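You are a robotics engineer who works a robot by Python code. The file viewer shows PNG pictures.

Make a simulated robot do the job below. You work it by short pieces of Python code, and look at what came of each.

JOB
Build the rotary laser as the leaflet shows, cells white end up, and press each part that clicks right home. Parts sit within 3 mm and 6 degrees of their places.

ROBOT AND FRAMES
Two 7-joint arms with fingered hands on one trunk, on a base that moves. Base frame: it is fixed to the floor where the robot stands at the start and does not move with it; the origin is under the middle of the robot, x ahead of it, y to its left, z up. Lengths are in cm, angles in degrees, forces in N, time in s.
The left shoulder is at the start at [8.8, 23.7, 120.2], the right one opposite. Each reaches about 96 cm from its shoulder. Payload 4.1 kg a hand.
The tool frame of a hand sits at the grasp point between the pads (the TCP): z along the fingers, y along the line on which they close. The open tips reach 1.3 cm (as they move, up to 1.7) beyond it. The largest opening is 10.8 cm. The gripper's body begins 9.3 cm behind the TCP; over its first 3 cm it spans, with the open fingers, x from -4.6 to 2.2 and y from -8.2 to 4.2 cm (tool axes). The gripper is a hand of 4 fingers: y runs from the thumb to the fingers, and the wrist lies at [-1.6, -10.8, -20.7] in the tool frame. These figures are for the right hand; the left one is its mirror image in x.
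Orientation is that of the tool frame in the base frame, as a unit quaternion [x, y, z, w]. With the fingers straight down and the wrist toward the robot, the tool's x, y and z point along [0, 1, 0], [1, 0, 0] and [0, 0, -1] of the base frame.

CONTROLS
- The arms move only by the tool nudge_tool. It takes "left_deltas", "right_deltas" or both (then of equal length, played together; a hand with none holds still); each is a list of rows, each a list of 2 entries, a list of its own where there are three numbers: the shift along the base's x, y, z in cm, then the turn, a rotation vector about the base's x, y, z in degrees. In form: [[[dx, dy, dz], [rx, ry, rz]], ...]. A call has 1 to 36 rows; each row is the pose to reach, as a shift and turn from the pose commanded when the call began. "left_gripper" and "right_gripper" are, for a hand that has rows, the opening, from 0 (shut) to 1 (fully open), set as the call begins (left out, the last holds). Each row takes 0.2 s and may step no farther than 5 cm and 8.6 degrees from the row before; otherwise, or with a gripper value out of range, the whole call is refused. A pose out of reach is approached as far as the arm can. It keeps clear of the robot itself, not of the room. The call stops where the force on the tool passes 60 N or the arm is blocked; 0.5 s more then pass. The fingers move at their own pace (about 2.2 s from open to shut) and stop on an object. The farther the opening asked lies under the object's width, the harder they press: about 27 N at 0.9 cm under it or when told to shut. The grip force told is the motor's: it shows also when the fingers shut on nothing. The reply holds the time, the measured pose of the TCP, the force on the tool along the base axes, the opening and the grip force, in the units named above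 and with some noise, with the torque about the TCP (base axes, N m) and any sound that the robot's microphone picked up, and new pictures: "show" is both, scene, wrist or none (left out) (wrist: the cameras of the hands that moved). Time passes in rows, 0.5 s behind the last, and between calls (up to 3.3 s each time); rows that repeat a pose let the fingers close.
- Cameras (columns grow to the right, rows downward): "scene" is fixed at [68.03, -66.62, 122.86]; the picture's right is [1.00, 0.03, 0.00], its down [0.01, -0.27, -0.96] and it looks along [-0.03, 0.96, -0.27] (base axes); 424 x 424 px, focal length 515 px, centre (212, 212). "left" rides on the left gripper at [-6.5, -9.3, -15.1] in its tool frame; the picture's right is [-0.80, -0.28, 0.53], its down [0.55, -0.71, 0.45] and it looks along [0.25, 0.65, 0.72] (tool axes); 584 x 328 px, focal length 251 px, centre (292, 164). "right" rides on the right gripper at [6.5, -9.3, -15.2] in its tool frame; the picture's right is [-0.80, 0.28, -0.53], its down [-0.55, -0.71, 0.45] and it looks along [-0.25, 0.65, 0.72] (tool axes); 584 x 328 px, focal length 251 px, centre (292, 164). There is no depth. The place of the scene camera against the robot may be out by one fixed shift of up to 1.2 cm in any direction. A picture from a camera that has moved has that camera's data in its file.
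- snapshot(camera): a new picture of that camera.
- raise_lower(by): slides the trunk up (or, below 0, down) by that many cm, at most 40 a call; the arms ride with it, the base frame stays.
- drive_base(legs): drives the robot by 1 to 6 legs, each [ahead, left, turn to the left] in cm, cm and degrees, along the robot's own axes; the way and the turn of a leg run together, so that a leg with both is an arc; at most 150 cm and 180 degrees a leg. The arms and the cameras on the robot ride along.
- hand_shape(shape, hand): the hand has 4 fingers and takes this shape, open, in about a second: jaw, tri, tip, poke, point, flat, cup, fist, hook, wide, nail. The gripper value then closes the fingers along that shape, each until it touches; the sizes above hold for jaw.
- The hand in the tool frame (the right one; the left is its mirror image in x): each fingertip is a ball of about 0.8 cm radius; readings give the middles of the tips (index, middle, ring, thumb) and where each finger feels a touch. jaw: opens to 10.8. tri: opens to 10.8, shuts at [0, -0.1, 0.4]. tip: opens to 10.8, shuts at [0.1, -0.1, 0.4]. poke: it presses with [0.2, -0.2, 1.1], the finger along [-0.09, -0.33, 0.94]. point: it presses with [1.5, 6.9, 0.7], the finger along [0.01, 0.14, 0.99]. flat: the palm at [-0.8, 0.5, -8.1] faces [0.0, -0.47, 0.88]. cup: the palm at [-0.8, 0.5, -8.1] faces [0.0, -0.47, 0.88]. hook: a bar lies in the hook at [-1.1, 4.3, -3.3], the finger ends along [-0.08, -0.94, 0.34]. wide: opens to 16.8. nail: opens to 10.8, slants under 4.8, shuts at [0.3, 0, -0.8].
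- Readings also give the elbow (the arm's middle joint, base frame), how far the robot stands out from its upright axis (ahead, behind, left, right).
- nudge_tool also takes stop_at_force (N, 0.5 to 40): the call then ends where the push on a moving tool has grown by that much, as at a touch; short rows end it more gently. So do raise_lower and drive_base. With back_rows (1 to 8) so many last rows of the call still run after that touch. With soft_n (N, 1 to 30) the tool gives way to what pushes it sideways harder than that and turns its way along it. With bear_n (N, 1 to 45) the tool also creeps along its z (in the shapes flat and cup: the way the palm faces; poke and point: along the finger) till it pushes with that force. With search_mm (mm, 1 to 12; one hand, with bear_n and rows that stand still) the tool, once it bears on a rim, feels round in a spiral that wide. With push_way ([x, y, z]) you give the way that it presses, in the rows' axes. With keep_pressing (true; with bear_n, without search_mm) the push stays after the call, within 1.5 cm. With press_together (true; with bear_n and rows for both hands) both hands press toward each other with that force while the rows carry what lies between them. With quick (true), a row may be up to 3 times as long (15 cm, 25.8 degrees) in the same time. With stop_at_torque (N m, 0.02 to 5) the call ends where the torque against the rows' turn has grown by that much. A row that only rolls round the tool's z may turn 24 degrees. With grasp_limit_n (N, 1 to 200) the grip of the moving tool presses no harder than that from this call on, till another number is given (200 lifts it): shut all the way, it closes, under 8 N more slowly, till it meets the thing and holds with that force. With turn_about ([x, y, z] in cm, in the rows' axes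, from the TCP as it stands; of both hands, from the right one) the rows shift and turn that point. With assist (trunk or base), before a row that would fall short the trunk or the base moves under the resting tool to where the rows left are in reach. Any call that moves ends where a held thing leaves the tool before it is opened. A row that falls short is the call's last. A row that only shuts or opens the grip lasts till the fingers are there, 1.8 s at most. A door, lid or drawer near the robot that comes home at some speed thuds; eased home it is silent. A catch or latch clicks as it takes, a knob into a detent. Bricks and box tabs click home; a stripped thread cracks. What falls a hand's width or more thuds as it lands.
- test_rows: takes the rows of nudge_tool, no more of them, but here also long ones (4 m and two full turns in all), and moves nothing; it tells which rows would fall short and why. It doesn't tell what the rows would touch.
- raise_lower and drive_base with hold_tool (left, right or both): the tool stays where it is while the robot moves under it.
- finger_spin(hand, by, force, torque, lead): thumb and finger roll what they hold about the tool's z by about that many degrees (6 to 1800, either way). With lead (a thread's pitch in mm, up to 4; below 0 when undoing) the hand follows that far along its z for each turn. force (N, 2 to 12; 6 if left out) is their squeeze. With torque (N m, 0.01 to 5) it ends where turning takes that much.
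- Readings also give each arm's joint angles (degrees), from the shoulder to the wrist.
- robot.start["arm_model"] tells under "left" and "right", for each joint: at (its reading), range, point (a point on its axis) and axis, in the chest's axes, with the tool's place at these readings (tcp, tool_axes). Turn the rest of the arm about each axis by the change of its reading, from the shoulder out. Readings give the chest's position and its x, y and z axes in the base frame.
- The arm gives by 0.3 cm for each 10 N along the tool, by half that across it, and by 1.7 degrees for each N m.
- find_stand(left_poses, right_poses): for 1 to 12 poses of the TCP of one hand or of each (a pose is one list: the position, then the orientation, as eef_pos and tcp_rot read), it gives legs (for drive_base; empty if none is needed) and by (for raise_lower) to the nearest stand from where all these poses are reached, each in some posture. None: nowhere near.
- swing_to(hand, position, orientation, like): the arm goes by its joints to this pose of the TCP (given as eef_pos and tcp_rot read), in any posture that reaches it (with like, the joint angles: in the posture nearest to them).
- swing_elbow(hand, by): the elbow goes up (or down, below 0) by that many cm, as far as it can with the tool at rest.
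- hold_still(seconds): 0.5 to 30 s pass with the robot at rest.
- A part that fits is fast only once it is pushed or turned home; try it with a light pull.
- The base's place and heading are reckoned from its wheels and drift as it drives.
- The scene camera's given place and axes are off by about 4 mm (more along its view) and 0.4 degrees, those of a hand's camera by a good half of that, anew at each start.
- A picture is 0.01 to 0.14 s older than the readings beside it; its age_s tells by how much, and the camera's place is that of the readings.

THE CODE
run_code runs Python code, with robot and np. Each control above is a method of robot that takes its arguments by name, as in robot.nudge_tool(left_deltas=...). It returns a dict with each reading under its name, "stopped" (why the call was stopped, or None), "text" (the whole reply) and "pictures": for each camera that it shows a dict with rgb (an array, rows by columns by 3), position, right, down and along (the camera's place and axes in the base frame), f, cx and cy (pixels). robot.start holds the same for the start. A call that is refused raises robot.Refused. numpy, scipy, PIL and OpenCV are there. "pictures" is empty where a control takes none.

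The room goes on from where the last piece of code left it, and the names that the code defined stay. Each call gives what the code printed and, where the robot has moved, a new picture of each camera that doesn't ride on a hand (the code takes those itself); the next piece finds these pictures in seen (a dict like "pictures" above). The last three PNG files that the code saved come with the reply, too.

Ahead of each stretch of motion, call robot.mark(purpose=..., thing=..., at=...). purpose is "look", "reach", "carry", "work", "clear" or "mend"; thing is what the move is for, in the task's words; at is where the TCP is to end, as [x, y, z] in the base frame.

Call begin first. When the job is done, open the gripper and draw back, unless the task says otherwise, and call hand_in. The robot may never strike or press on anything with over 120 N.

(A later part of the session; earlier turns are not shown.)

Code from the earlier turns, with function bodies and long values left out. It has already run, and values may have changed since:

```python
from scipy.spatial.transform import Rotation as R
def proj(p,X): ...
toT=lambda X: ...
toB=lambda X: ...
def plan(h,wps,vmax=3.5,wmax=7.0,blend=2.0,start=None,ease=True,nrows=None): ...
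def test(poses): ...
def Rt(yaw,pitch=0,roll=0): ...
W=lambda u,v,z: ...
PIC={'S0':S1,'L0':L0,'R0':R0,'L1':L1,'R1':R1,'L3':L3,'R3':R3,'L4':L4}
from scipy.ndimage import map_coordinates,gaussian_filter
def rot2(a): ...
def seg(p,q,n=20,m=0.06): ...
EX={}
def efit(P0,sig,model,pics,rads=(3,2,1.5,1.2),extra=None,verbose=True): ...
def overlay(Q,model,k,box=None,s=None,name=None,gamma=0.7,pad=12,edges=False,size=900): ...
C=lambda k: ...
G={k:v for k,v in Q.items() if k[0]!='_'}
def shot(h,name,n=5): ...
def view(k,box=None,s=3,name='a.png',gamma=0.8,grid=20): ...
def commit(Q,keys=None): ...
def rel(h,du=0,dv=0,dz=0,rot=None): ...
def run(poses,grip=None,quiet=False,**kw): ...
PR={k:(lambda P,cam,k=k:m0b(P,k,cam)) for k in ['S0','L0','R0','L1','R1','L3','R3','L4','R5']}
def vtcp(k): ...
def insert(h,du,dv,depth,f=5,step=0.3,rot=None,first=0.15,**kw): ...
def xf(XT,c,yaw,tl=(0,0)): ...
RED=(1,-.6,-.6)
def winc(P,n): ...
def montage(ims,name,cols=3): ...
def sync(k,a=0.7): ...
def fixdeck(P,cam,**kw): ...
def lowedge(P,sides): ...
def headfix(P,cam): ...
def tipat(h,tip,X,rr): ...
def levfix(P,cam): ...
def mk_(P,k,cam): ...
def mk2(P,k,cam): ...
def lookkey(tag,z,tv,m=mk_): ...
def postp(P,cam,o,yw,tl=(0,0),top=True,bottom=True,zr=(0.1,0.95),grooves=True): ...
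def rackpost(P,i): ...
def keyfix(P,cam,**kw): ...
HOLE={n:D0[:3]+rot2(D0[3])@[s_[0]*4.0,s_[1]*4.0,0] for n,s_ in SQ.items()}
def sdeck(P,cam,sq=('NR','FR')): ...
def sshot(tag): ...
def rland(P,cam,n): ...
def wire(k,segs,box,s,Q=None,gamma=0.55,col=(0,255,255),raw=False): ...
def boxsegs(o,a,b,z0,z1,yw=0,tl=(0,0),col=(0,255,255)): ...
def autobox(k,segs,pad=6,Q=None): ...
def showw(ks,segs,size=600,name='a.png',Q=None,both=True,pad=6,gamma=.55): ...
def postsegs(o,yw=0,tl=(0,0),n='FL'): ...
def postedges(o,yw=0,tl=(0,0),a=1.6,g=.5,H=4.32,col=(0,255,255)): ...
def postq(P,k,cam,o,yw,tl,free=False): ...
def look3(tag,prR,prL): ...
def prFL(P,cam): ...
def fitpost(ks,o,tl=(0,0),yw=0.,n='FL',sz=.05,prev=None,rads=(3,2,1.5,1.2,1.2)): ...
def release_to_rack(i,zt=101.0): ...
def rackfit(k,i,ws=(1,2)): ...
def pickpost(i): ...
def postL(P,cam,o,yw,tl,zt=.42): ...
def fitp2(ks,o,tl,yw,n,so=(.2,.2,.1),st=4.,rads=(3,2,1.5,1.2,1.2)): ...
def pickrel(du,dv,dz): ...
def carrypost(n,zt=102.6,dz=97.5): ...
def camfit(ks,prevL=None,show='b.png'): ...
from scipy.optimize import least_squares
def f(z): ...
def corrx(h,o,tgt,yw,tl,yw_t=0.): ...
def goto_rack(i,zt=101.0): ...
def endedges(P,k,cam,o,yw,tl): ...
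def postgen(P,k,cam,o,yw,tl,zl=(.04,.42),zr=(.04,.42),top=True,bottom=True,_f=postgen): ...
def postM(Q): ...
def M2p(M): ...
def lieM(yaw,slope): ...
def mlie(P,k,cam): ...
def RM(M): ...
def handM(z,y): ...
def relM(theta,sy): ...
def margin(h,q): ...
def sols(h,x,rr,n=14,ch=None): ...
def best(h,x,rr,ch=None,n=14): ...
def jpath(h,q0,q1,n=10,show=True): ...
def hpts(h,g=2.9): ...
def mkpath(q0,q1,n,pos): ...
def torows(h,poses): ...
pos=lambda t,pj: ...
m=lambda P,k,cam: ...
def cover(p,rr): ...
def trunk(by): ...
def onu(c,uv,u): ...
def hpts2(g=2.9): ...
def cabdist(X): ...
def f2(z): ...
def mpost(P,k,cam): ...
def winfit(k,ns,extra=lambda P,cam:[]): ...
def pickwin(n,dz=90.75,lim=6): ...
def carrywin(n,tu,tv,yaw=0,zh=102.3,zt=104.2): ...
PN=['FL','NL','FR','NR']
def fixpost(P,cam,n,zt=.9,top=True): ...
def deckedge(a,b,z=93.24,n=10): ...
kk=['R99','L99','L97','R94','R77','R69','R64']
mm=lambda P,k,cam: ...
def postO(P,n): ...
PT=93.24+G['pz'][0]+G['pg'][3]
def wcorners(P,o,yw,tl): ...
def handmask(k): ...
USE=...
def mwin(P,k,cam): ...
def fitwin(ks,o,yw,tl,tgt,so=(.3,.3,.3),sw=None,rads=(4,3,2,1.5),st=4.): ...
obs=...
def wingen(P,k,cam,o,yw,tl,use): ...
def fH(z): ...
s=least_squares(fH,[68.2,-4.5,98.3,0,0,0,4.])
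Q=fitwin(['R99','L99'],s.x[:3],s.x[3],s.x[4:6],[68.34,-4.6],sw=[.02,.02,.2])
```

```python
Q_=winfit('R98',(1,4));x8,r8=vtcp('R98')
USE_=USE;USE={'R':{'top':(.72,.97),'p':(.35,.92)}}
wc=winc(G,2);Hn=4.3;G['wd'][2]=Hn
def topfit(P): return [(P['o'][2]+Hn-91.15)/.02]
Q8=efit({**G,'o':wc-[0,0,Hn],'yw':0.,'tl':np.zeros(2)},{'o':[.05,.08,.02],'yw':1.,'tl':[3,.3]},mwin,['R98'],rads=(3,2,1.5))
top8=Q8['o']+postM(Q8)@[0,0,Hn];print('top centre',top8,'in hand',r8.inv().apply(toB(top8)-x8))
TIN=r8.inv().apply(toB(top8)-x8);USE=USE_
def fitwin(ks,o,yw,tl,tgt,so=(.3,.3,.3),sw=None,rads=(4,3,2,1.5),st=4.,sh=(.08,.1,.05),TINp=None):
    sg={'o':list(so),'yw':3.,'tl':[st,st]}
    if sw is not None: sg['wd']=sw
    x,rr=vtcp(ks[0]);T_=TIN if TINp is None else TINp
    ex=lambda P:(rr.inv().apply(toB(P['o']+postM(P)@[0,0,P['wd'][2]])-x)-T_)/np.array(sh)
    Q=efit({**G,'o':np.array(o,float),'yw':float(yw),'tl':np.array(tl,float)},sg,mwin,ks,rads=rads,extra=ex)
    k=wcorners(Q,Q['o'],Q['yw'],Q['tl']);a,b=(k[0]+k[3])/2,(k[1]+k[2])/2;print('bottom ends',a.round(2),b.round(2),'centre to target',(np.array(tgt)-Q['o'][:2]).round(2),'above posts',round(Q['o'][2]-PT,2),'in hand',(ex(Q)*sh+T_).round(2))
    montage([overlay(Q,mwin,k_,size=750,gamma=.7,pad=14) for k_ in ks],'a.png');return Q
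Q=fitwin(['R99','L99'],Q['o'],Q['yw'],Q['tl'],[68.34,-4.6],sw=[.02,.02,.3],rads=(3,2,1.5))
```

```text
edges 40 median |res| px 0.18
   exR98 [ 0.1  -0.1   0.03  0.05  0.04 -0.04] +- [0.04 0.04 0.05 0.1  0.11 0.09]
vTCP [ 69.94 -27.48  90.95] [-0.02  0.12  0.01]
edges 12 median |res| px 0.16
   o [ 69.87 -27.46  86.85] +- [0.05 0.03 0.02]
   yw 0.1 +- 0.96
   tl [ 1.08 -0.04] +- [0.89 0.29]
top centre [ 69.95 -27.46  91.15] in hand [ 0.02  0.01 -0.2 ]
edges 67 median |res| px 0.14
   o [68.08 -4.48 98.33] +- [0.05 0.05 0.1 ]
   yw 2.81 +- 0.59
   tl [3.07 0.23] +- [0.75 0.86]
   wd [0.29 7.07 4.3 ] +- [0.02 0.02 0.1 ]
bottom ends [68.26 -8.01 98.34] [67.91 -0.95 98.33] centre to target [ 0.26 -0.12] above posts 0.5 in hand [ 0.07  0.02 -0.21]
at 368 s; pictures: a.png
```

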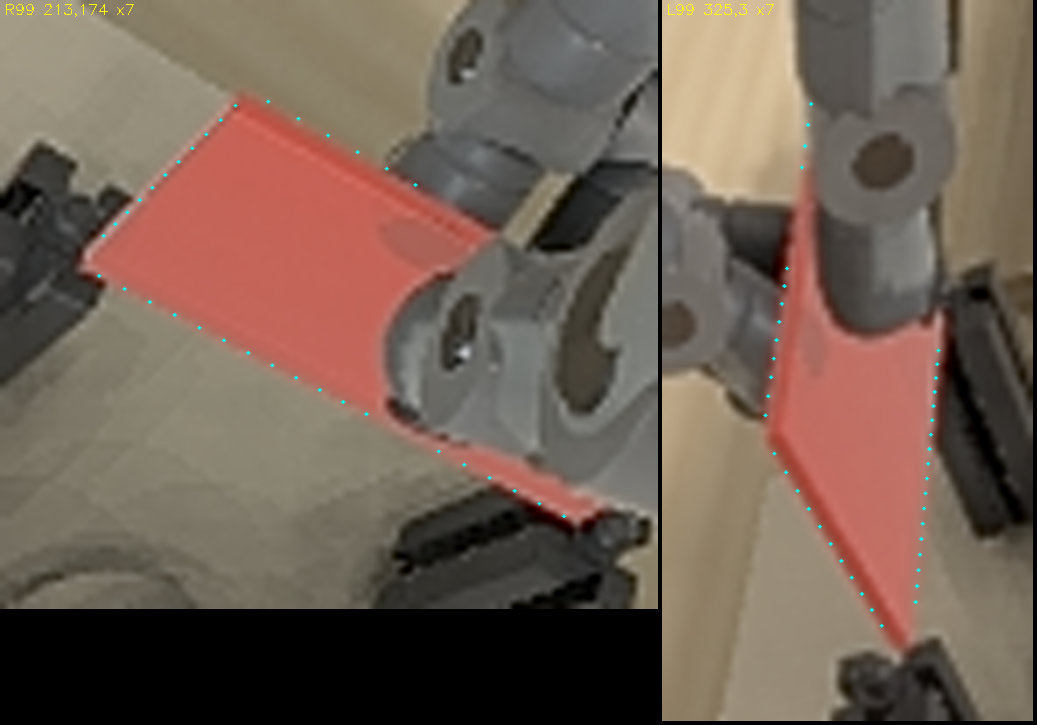

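```python
G['wd']=Q['wd'];x,r0=vtcp('R99');INH=r0.inv().apply(toB(Q['o'])-x);TIN=r0.inv().apply(toB(Q['o']+postM(Q)@[0,0,G['wd'][2]])-x)
sync('R99',1.0)
p,rr=corrx('right',Q['o'],[68.34,-4.6,PT+.28],Q['yw'],Q['tl'])
pl=plan('left',[(W(79,13,102),Rt(-55))],vmax=3.5);pr=plan('right',[(p,rr)],nrows=len(pl));t=test({'right':pr,'left':pl})
r=run({'right':pr,'left':pl})
ks=['R100','L100'];shot('right','R100');shot('left','L100')
PR['R99']=lambda P,cam:fixpost(P,cam,'FL')+fixpost(P,cam,'FR',top=False)+fixpost(P,cam,'NL')+[deckedge((73.84,-1.5),(73.84,1.7)),deckedge((73.5,1.9),(59,1.9),n=18),deckedge((61,-11.1),(66.5,-11.1))]
PR['R100']=PR['R99'];PR['L100']=lambda P,cam:lowedge(P,(1,))+levfix(P,cam)+sum([fixpost(P,cam,n) for n in ['FL','NL','NR']],[])+fixpost(P,cam,'FR',top=False)+[deckedge((73.84,-6),(73.84,1.7))]
camfit(ks,'L99');view('L100',(380,20,520,150),8,'a.png')
```

```text
sync right [-0.07  0.07  0.12] [-0.16  0.08 -0.08]
5 rows: every row is in reach
left fingertips at the last pose, as now bent (base frame): [[68.1, 42.0, 101.8], [69.1, 43.6, 101.8], [67.4, 46.7, 108.2], [64.7, 45.2, 101.9]]
right fingertips at the last pose, as now bent (base frame): [[64.5, 24.7, 101.7], [65.3, 23.0, 101.8], [64.4, 20.6, 109.2], [63.5, 23.3, 101.7]]
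t=370.0 right T[ 68.05  -4.5  102.12] cmd[ 68.33  -4.66 102.21] yaw -2.7 z[ 0.06  0.   -1.  ] F[0.04 0.09 0.  ] tq[ 0.    0.   -0.02] gap 0.0 gf 5.9 q[44, 13, -65, 115, 6, -110, 81] el[ 50. -36. 108.]
t=370.0 left T[ 78.59  13.13 102.01] cmd[ 79.  13. 102.] yaw -55.1 z[-0. -0. -1.] F[-0.95 -0.67 -0.2 ] tq[-0.01 -0.02  0.01] gap 3.02 gf 0.1 q[34, 49, -29, 108, 68, -70, -10] el[ 44.  39. 116.]
  > right_touch: [[0.95, 0.04, 0.51], [-1.07, 0.13, 0.42], -, [0.09, -0.18, 0.46]]
edges 252 median |res| px 0.13
   exR100 [-0.03  0.09  0.04 -0.09  0.06  0.06] +- [0.04 0.04 0.03 0.08 0.09 0.08]
   exL100 [-0.01  0.11 -0.01  0.05 -0.    0.04] +- [0.04 0.05 0.04 0.09 0.08 0.07]
R100 vTCP [ 68.27  -4.76 102.06] [-0.02 -3.23 -2.73]
L100 vTCP [ 78.64  13.02 102.07] [ -0.24  -0.11 -55.15]
at 370 s; pictures: scene, b.png, a.png
```

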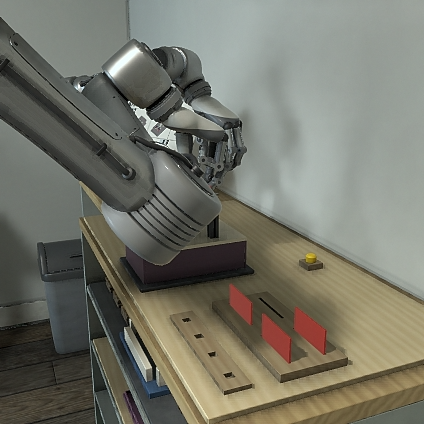

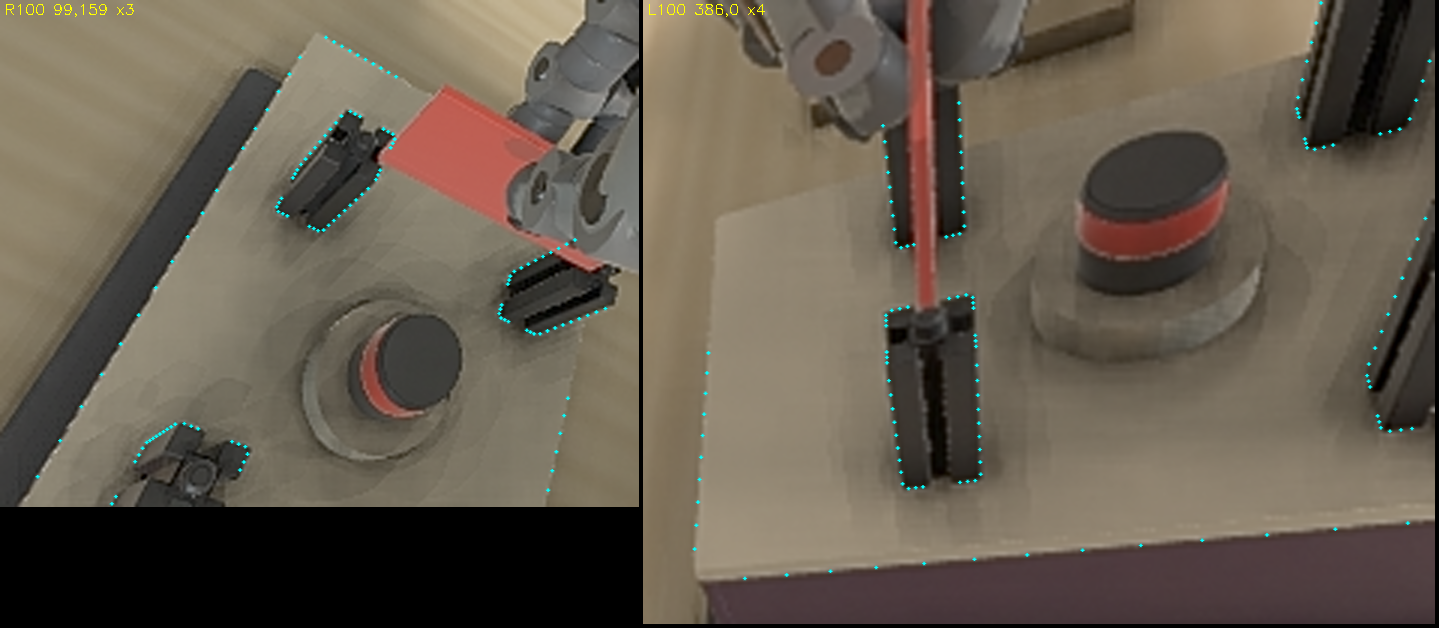

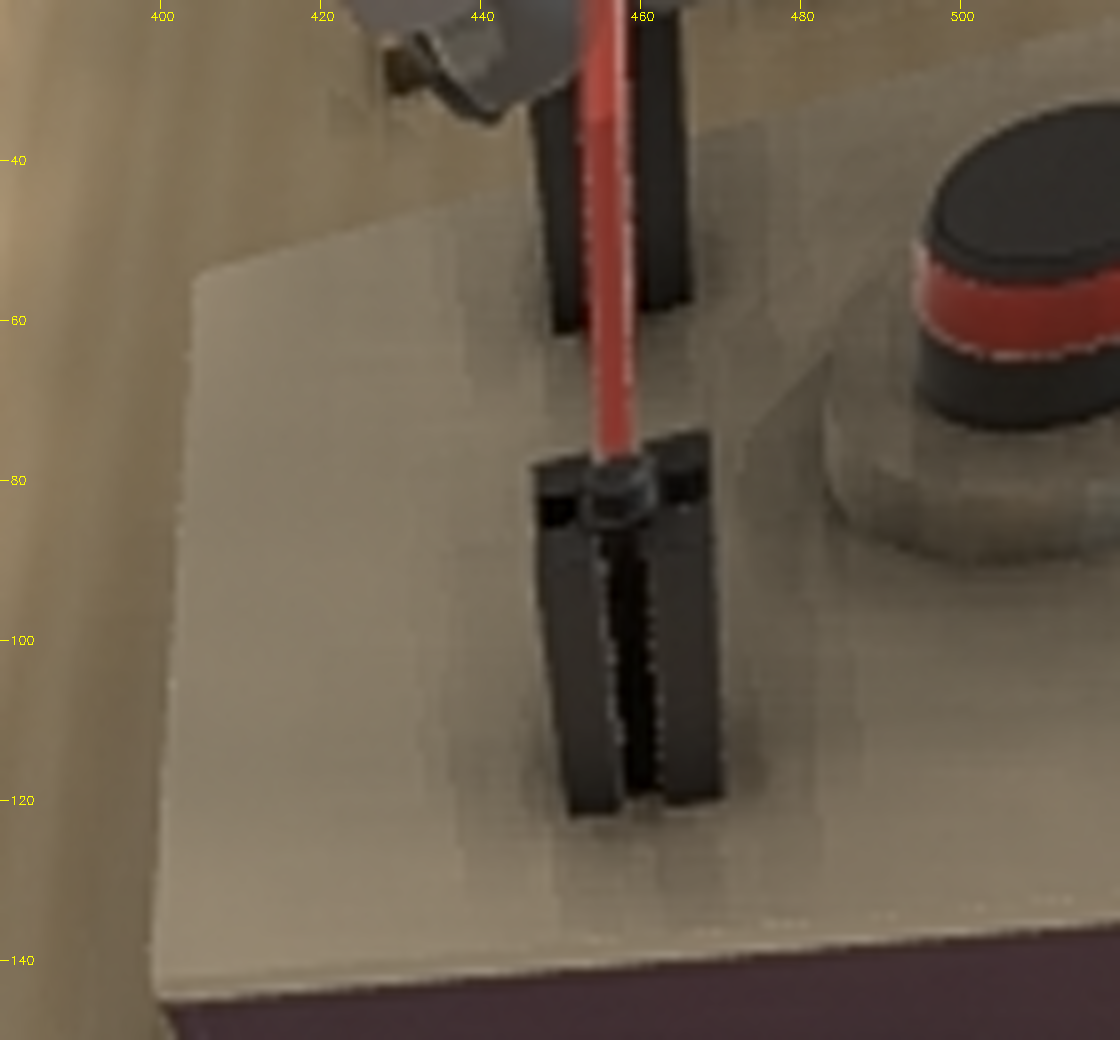

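```python
def winedge(P,k,cam,o,yw,tl,end=1,zr=(.06,.95),tr=(.3,.97)):
    """edge-on view from the given end: both sides of the end face and of the top face"""
    t,l,hh=P['wd'];L=[];M=R.from_rotvec(np.radians([-tl[1],tl[0],0])).as_matrix()@rot2(yw);cl=M.T@(toT(cam['position'])-np.array(o,float))
    for sx in(1,-1):
        x=sx*t/2
        for p,q,n in[([x,end*l/2,zr[0]*hh],[x,end*l/2,zr[1]*hh],12),([x,end*l*(tr[0]-.5),hh],[x,end*l*(tr[1]-.5),hh],12)]:
            p,q=np.array(p),np.array(q);ctr=(p+q)/2*[0,1,1]
            if np.cross(p-ctr,q-ctr)@(cl-ctr)<0:p,q=q,p
            L.append(('we',xf(seg(p,q,n,0),o,yw,tl),1,RED))
    return L
def mwin(P,k,cam):
    a=(P,k,cam,P['o'],P['yw'],P['tl'])
    return wingen(*a,USE['R']) if k[0]=='R' else winedge(*a)
def lookwin(ks,tgt,yw=0.,sw=None):
    x,r0=vtcp(ks[0]);o=toT(x+r0.apply(INH));print('from hand',o)
    return fitwin(ks,o,yw,(0,0),tgt,so=(.15,.15,.1),sw=sw,rads=(3,2,1.5),st=2.,sh=(.05,.06,.04))
Q=lookwin(ks,[68.34,-4.6],sw=[.06,.01,.1])
```

```text
from hand [68.3  -4.69 97.96]
edges 74 median |res| px 0.2
   o [68.3  -4.8  97.92] +- [0.03 0.03 0.05]
   yw -1.04 +- 0.4
   tl [-0.71  1.6 ] +- [0.32 0.56]
   wd [0.28 7.07 4.32] +- [0.02 0.01 0.06]
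bottom ends [68.23 -8.33 98.02] [68.36 -1.26 97.83] centre to target [0.04 0.2 ] above posts 0.09 in hand [ 0.08 -0.02 -0.19]
at 370 s; pictures: a.png
```

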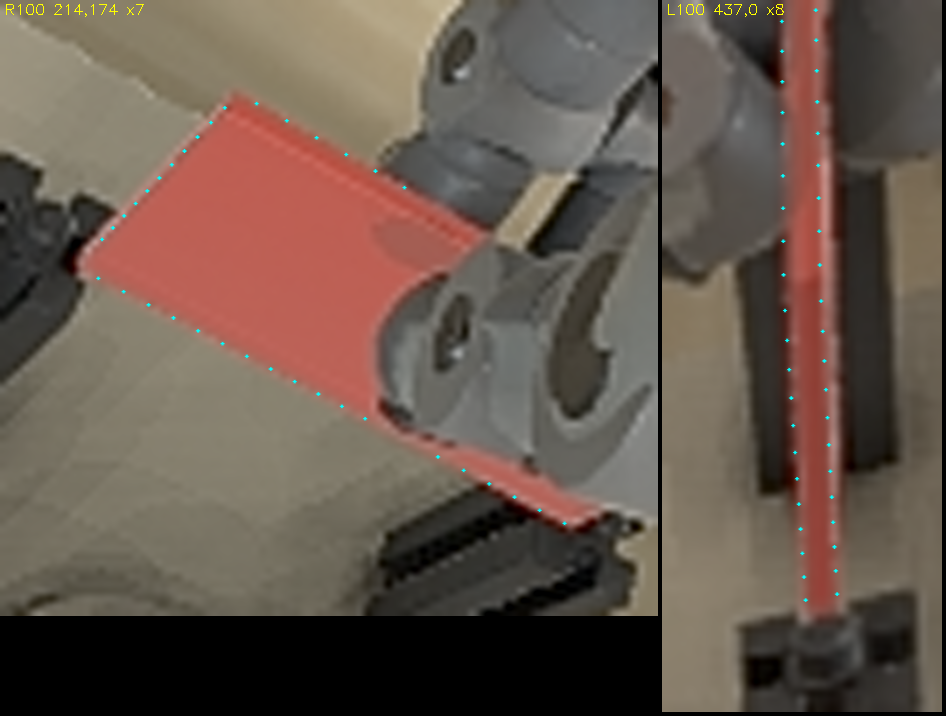

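```python
def topsegs(n,col=(255,255,0)):
    a,g,d,H_=G['pg'];w=(a-g)/2;o=postO(G,n);S=[]
    for sx in(1,-1):
        for sy in(1,-1): S+=boxsegs(o+[sx*(g+w)/2,sy*(g+w)/2,0],w,w,H_,H_,col=col)[:4]
    return S
def winsegs(Q): return boxsegs(Q['o'],Q['wd'][0],Q['wd'][1],0,Q['wd'][2],Q['yw'],Q['tl'])
def corners(k,Q,ns,s=18,r=17):
    ims=[];raw=[]
    for n in ns:
        c=proj(C(k),toB(postO(G,n)+[0,0,G['pg'][3]])).astype(int);b=(max(c[0]-r,0),max(c[1]-r,0),c[0]+r,c[1]+r)
        ims.append(wire(k,topsegs(n)+winsegs(Q),b,s,gamma=.6));raw.append(wire(k,[],b,s,gamma=.6))
    return ims,raw
a,b=corners('R100',Q,['FL','FR']);a2,b2=corners('L100',Q,['FL']);montage(a+a2+b+b2,'a.png')
```

```text
at 370 s; pictures: a.png
```

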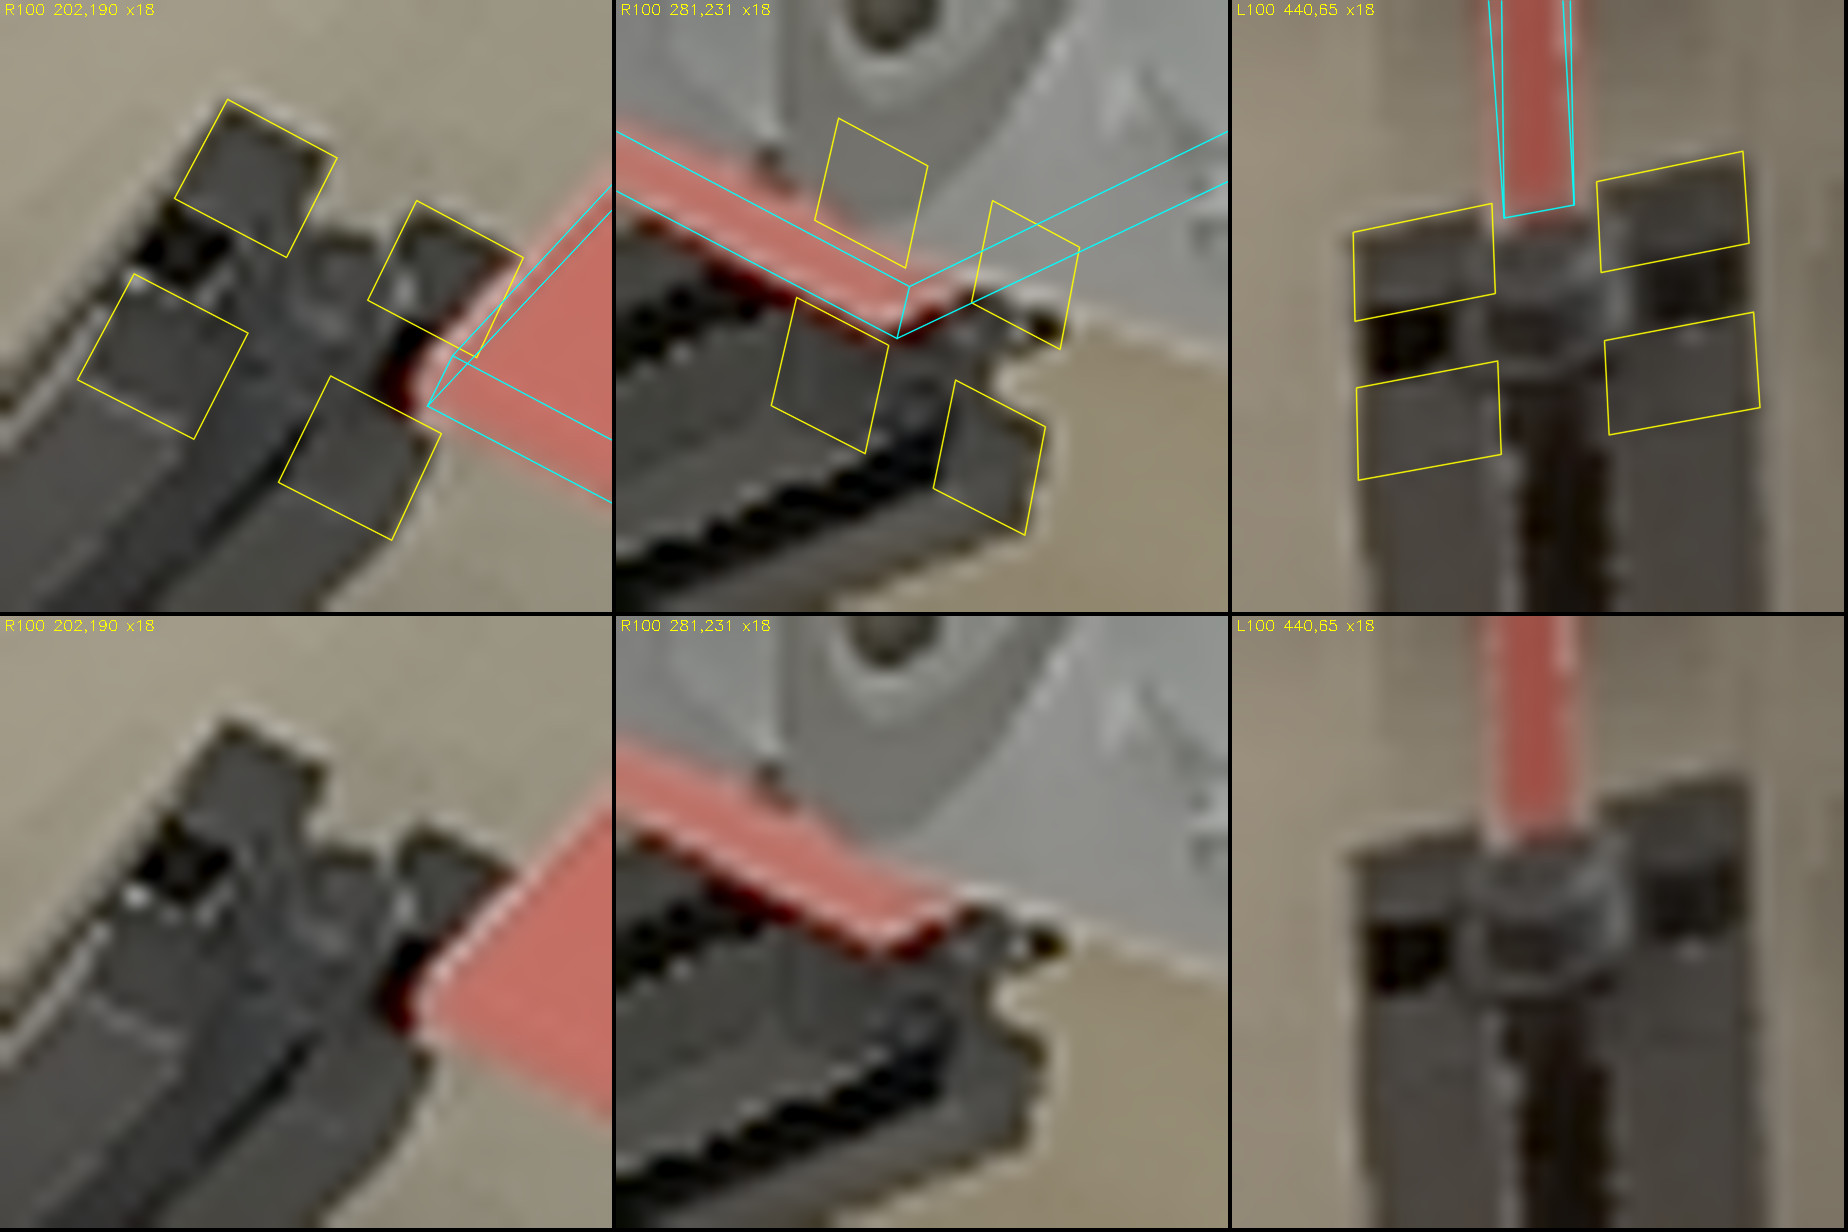

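```python
x,r0=vtcp('R100');INH=r0.inv().apply(toB(Q['o']+[0,.08,0])-x)
r=run({'right':[rel('right',.02,.06,0,rot=[0,0,.6])]})
def look2(tag,prev):
    ks=['R'+tag,'L'+tag];shot('right',ks[0]);shot('left',ks[1]);PR[ks[0]]=PR['R'+prev];PR[ks[1]]=PR['L'+prev];camfit(ks,'L'+prev,show=None);return ks
ks=look2('101','100');G['wd']=np.array([.29,7.07,4.32])
Q=lookwin(ks,[68.34,-4.6])
a,b=corners(ks[0],Q,['FL','FR']);a2,b2=corners(ks[1],Q,['FL']);montage(a+a2+b+b2,'a.png')
```

```text
t=370.7 right T[ 68.05  -4.45 102.11] cmd[ 68.35  -4.6  102.21] yaw -2.1 z[ 0.05  0.   -1.  ] F[-0.04  0.89 -0.4 ] tq[ 0.02 -0.01 -0.02] gap 0.0 gf 6.2 q[44, 13, -65, 115, 6, -109, 80] el[ 50. -36. 109.]
  > right_touch: [[0.92, 0.16, 0.53], [-1.02, 0.18, 0.44], -, [0.12, -0.22, 0.47]]
edges 250 median |res| px 0.13
   exR101 [ 0.08 -0.07  0.04  0.03  0.11  0.01] +- [0.04 0.04 0.03 0.08 0.09 0.08]
   exL101 [ 0.    0.1  -0.03  0.04 -0.05  0.04] +- [0.04 0.05 0.04 0.09 0.08 0.07]
R101 vTCP [ 68.26  -4.71 102.05] [-0.02 -3.14 -2.23]
L101 vTCP [ 78.64  13.02 102.09] [ -0.15  -0.23 -55.1 ]
from hand [68.28 -4.68 97.92]
edges 73 median |res| px 0.15
   o [68.27 -4.77 97.91] +- [0.02 0.03 0.03]
   yw -0.9 +- 0.3
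   tl [-0.48  1.71] +- [0.25 0.53]
bottom ends [68.22 -8.3  98.02] [68.33 -1.23 97.81] centre to target [0.07 0.17] above posts 0.08 in hand [ 0.07 -0.02 -0.18]
at 371 s; pictures: scene, a.png
```

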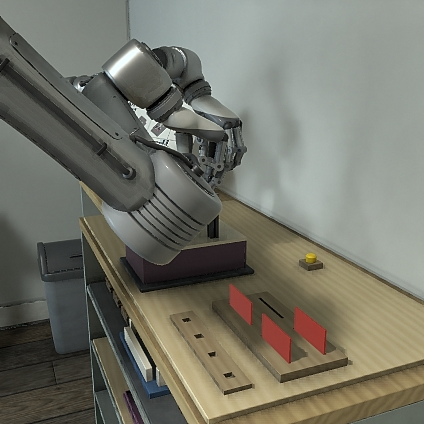

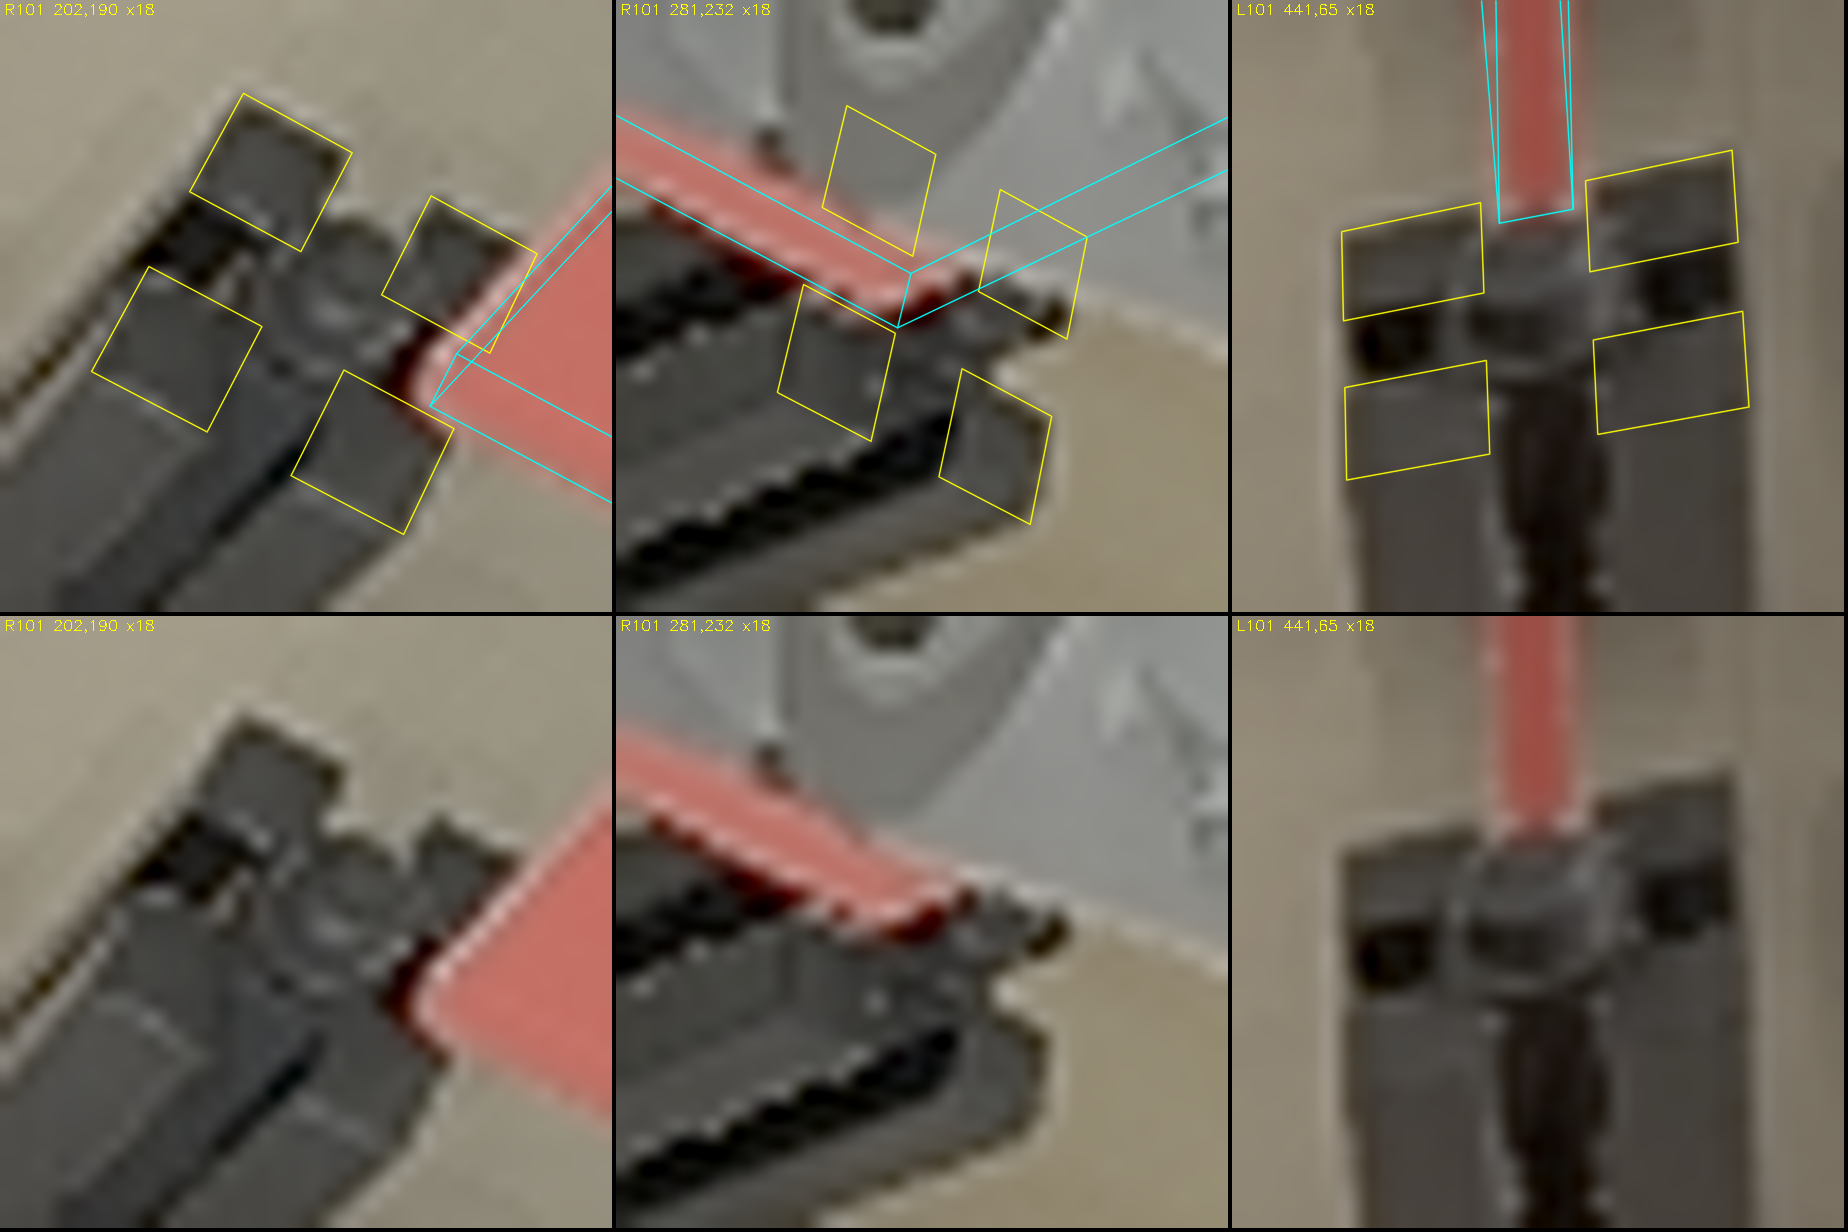

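```python
robot.mark(purpose="work",thing="a red window",at=W(68.3,-4.6,97.4).tolist())
r=insert('right',.04,.09,1.0,f=2.5,step=.2,first=0.,rot=[0,0,.4])
ks=look2('102','101')
Q=lookwin(ks,[68.34,-4.6])
a,b=corners(ks[0],Q,['FL','FR']);a2,b2=corners(ks[1],Q,['FL']);montage(a+a2+b+b2,'a.png')
```

```text
t=372.4 right T[ 68.42  -4.56 101.19] cmd[ 68.39  -4.51 101.21] yaw -1.7 z[ 0.05  0.   -1.  ] F[0.39 0.38 0.  ] tq[0.01 0.01 0.02] gap 0.0 gf 6.4 q[44, 13, -65, 114, 6, -108, 80] el[ 50. -36. 108.]
  > right_touch: [[0.88, 0.07, 0.37], [-0.99, 0.1, 0.34], -, [0.08, -0.2, 0.4]]
edges 241 median |res| px 0.13
   exR102 [-0.05  0.01  0.07 -0.02  0.06  0.08] +- [0.04 0.04 0.03 0.08 0.09 0.08]
   exL102 [ 0.01  0.1  -0.04  0.02 -0.07  0.04] +- [0.04 0.05 0.04 0.09 0.08 0.08]
R102 vTCP [ 68.49  -4.57 101.13] [-0.08 -2.99 -1.69]
L102 vTCP [ 78.63  13.02 102.1 ] [ -0.13  -0.24 -55.08]
from hand [68.49 -4.53 97.  ]
edges 76 median |res| px 0.21
   o [68.38 -4.6  97.  ] +- [0.02 0.04 0.03]
   yw 0.17 +- 0.26
   tl [0.57 1.28] +- [0.25 0.66]
bottom ends [68.39 -8.13 97.08] [68.37 -1.06 96.92] centre to target [-0.04 -0.  ] above posts -0.83 in hand [ 0.07 -0.05 -0.19]
at 372 s; pictures: scene, a.png
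```

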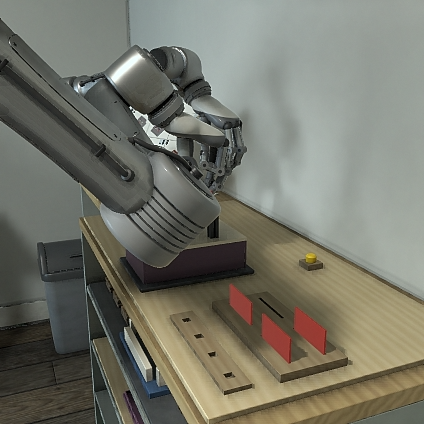

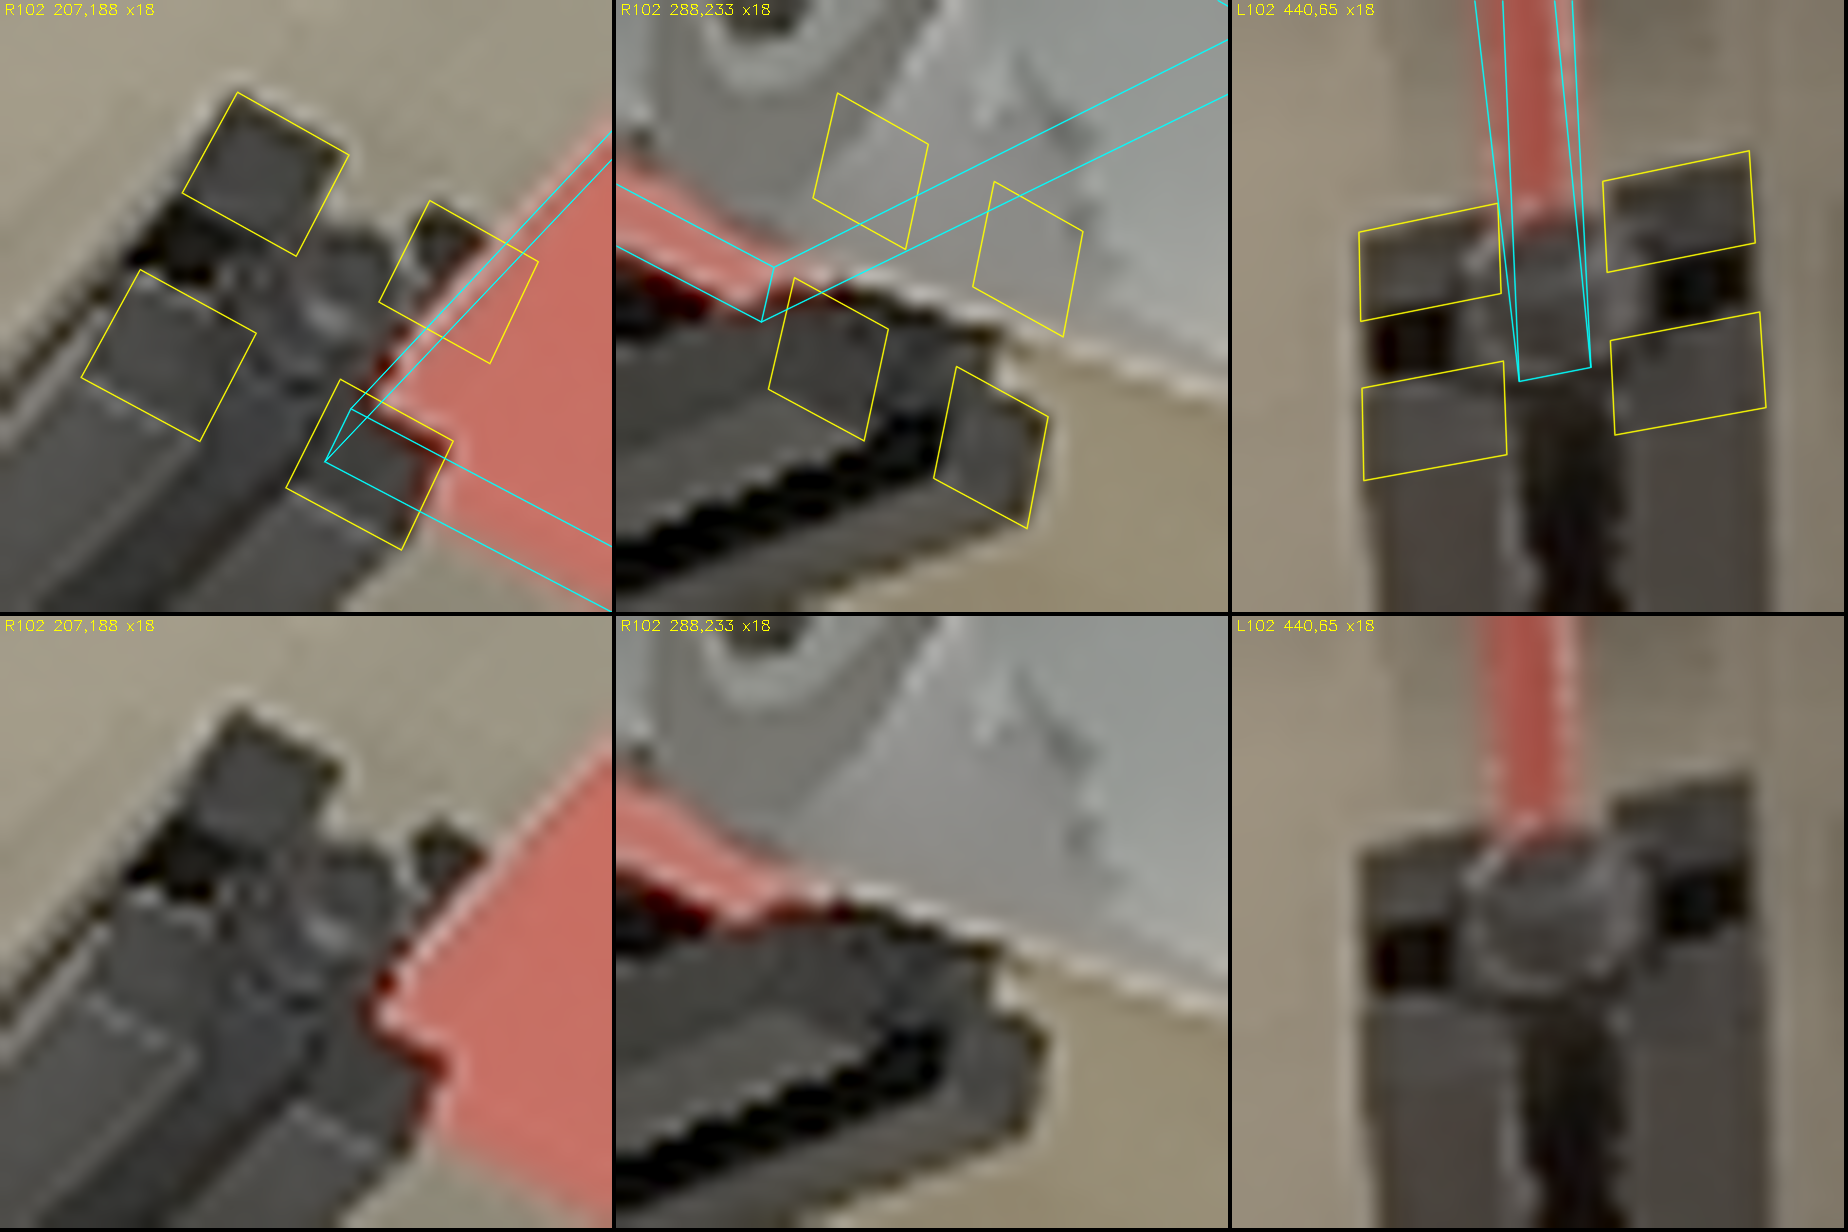

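```python
ps=[rel('right',-.06,-.02,-.4)]+[rel('right',-.1,-.04,-z) for z in np.arange(.85,3.5,.45)]+[rel('right',-.1,-.04,-z) for z in(3.55,3.72,3.88)]
r=run({'right':ps},stop_at_force=3.5)
ks=look2('103','102');x,r0=vtcp(ks[0]);print(toT(x+r0.apply(INH)))
montage([view(ks[0],(180,150,340,310),5,'a.png'),view(ks[1],(390,0,540,140),5,'a.png')],'a.png')
```

```text
t=375.2 right T[68.16 -4.57 97.53] cmd[68.16 -4.57 97.53] yaw -1.7 z[ 0.05  0.   -1.  ] F[0.11 0.5  1.6 ] tq[ 0.04 -0.03  0.  ] gap 0.0 gf 6.5 q[42, 14, -68, 112, 4, -103, 82] el[ 49. -37. 107.]
  > right_touch: [[0.95, -0.01, 0.35], [-0.98, 0.11, 0.37], -, [0.1, -0.22, 0.4]]
  > heard: pop, pop
  > stopped in row 10 (right hand): the force on the tool changed by as much as was asked; the commanded pose now lies on the row's line, as far along as the tool got
edges 225 median |res| px 0.28
   exR103 [-0.09  0.04  0.02  0.01  0.02  0.02] +- [0.04 0.03 0.03 0.08 0.09 0.08]
   exL103 [-0.09  0.11 -0.1   0.03 -0.07  0.05] +- [0.05 0.05 0.05 0.09 0.09 0.08]
R103 vTCP [68.28 -4.66 97.41] [-0.01 -3.1  -1.75]
L103 vTCP [ 78.68  13.06 102.19] [ -0.13  -0.25 -55.09]
[68.29 -4.63 93.28]
at 375 s; pictures: scene, a.png
```

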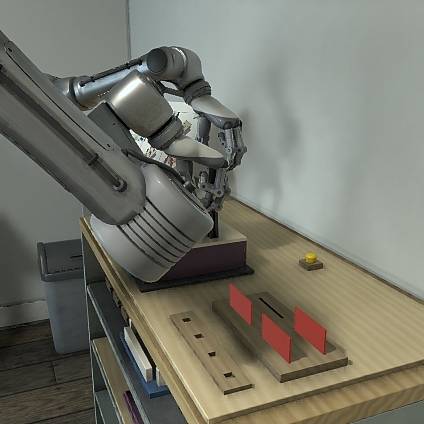

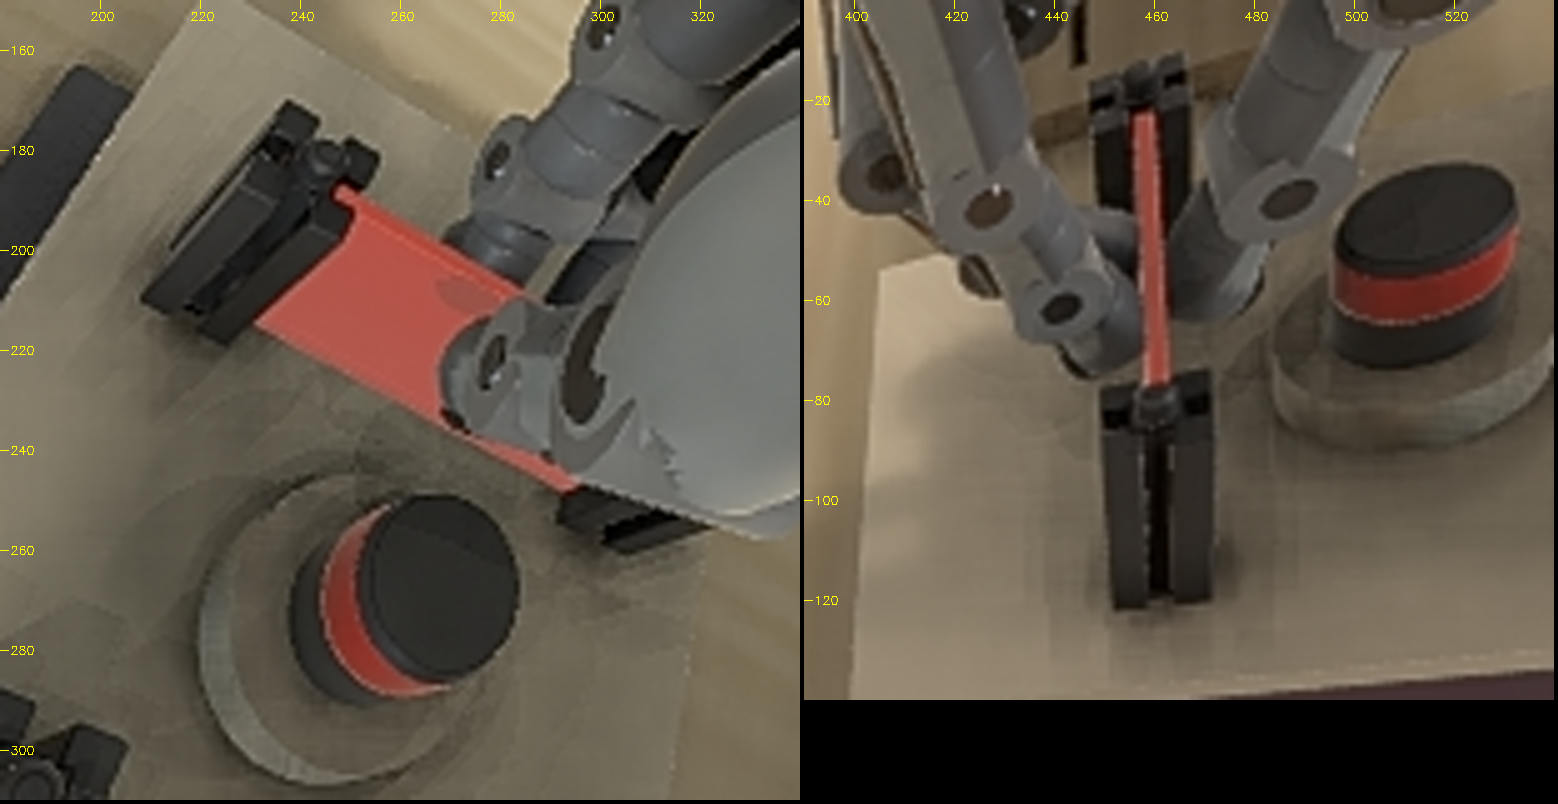

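```python
sshot('103')
def leanfit(ks,ns,base):
    def m(P,k,cam):
        L=base[k[0]](P,cam)
        for n in ns: L+=postp({**P,'pd':[P['pg'][0],.5,P['pg'][3]]},cam,postO(P,n)+P['d'+n],0,P['t'+n],zr=(.05,.9))
        return L
    P0={**G,**{'d'+n:np.zeros(3) for n in ns},**{'t'+n:np.zeros(2) for n in ns},**{'ex'+k:EX[k].copy() for k in ks}}
    sg={**{'d'+n:[.03,.03,.1] for n in ns},**{'t'+n:2. for n in ns},**{'ex'+k:[.1]*3+[.1]*3 for k in ks}}
    Q=efit(P0,sg,m,ks,rads=(3,2,1.5,1.2));montage([overlay(Q,m,k,size=900) for k in ks],'a.png');return Q
base={'R':lambda P,cam:[deckedge((73.84,-3),(73.84,1.7)),deckedge((73.5,1.9),(62,1.9),n=18),deckedge((61,-11.1),(66.5,-11.1))],'L':lambda P,cam:lowedge(P,(1,))+[deckedge((73.84,-6),(73.84,1.7))]}
Q=leanfit(['R102','L102'],PN,base)
Q=leanfit(['R103','L103'],PN,base)
montage([view(k,(180,190,280,290),8,'b.png') for k in ['S97','S99','S103']],'b.png')
```

```text
edges 246 median |res| px 0.09
   dFL [-0.   -0.01 -0.04] +- [0.02 0.02 0.03]
   dNL [ 0.   -0.    0.01] +- [0.02 0.02 0.05]
   dFR [-0.    0.01  0.01] +- [0.02 0.02 0.04]
   dNR [ 0.   -0.   -0.01] +- [0.02 0.03 0.05]
   tFL [ 0.15 -0.13] +- [0.27 0.35]
   tNL [ 0.13 -0.52] +- [0.35 0.38]
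   tFR [0.12 0.08] +- [0.48 0.61]
   tNR [-0.21  0.1 ] +- [1.09 1.84]
   exR102 [-0.07  0.03  0.12 -0.01  0.08  0.1 ] +- [0.04 0.04 0.04 0.09 0.09 0.08]
   exL102 [ 0.02  0.09 -0.02  0.01 -0.07  0.04] +- [0.05 0.05 0.05 0.09 0.08 0.08]
edges 244 median |res| px 0.09
   dFL [-0.01  0.   -0.03] +- [0.02 0.02 0.03]
   dNL [ 0.   -0.01  0.  ] +- [0.02 0.02 0.05]
   dFR [-0.01  0.    0.02] +- [0.02 0.02 0.05]
   dNR [-0.    0.   -0.01] +- [0.02 0.03 0.05]
   tFL [-1.56  0.15] +- [0.27 0.3 ]
   tNL [ 0.11 -0.49] +- [0.34 0.3 ]
   tFR [-1.19 -0.25] +- [0.43 1.09]
   tNR [-1.33  0.29] +- [1.35 1.83]
   exR103 [-0.09  0.05  0.04  0.01  0.03  0.04] +- [0.04 0.03 0.04 0.09 0.09 0.08]
   exL103 [-0.04  0.11 -0.05  0.03 -0.05  0.06] +- [0.05 0.05 0.05 0.09 0.09 0.09]
at 375 s; pictures: a.png, b.png
```

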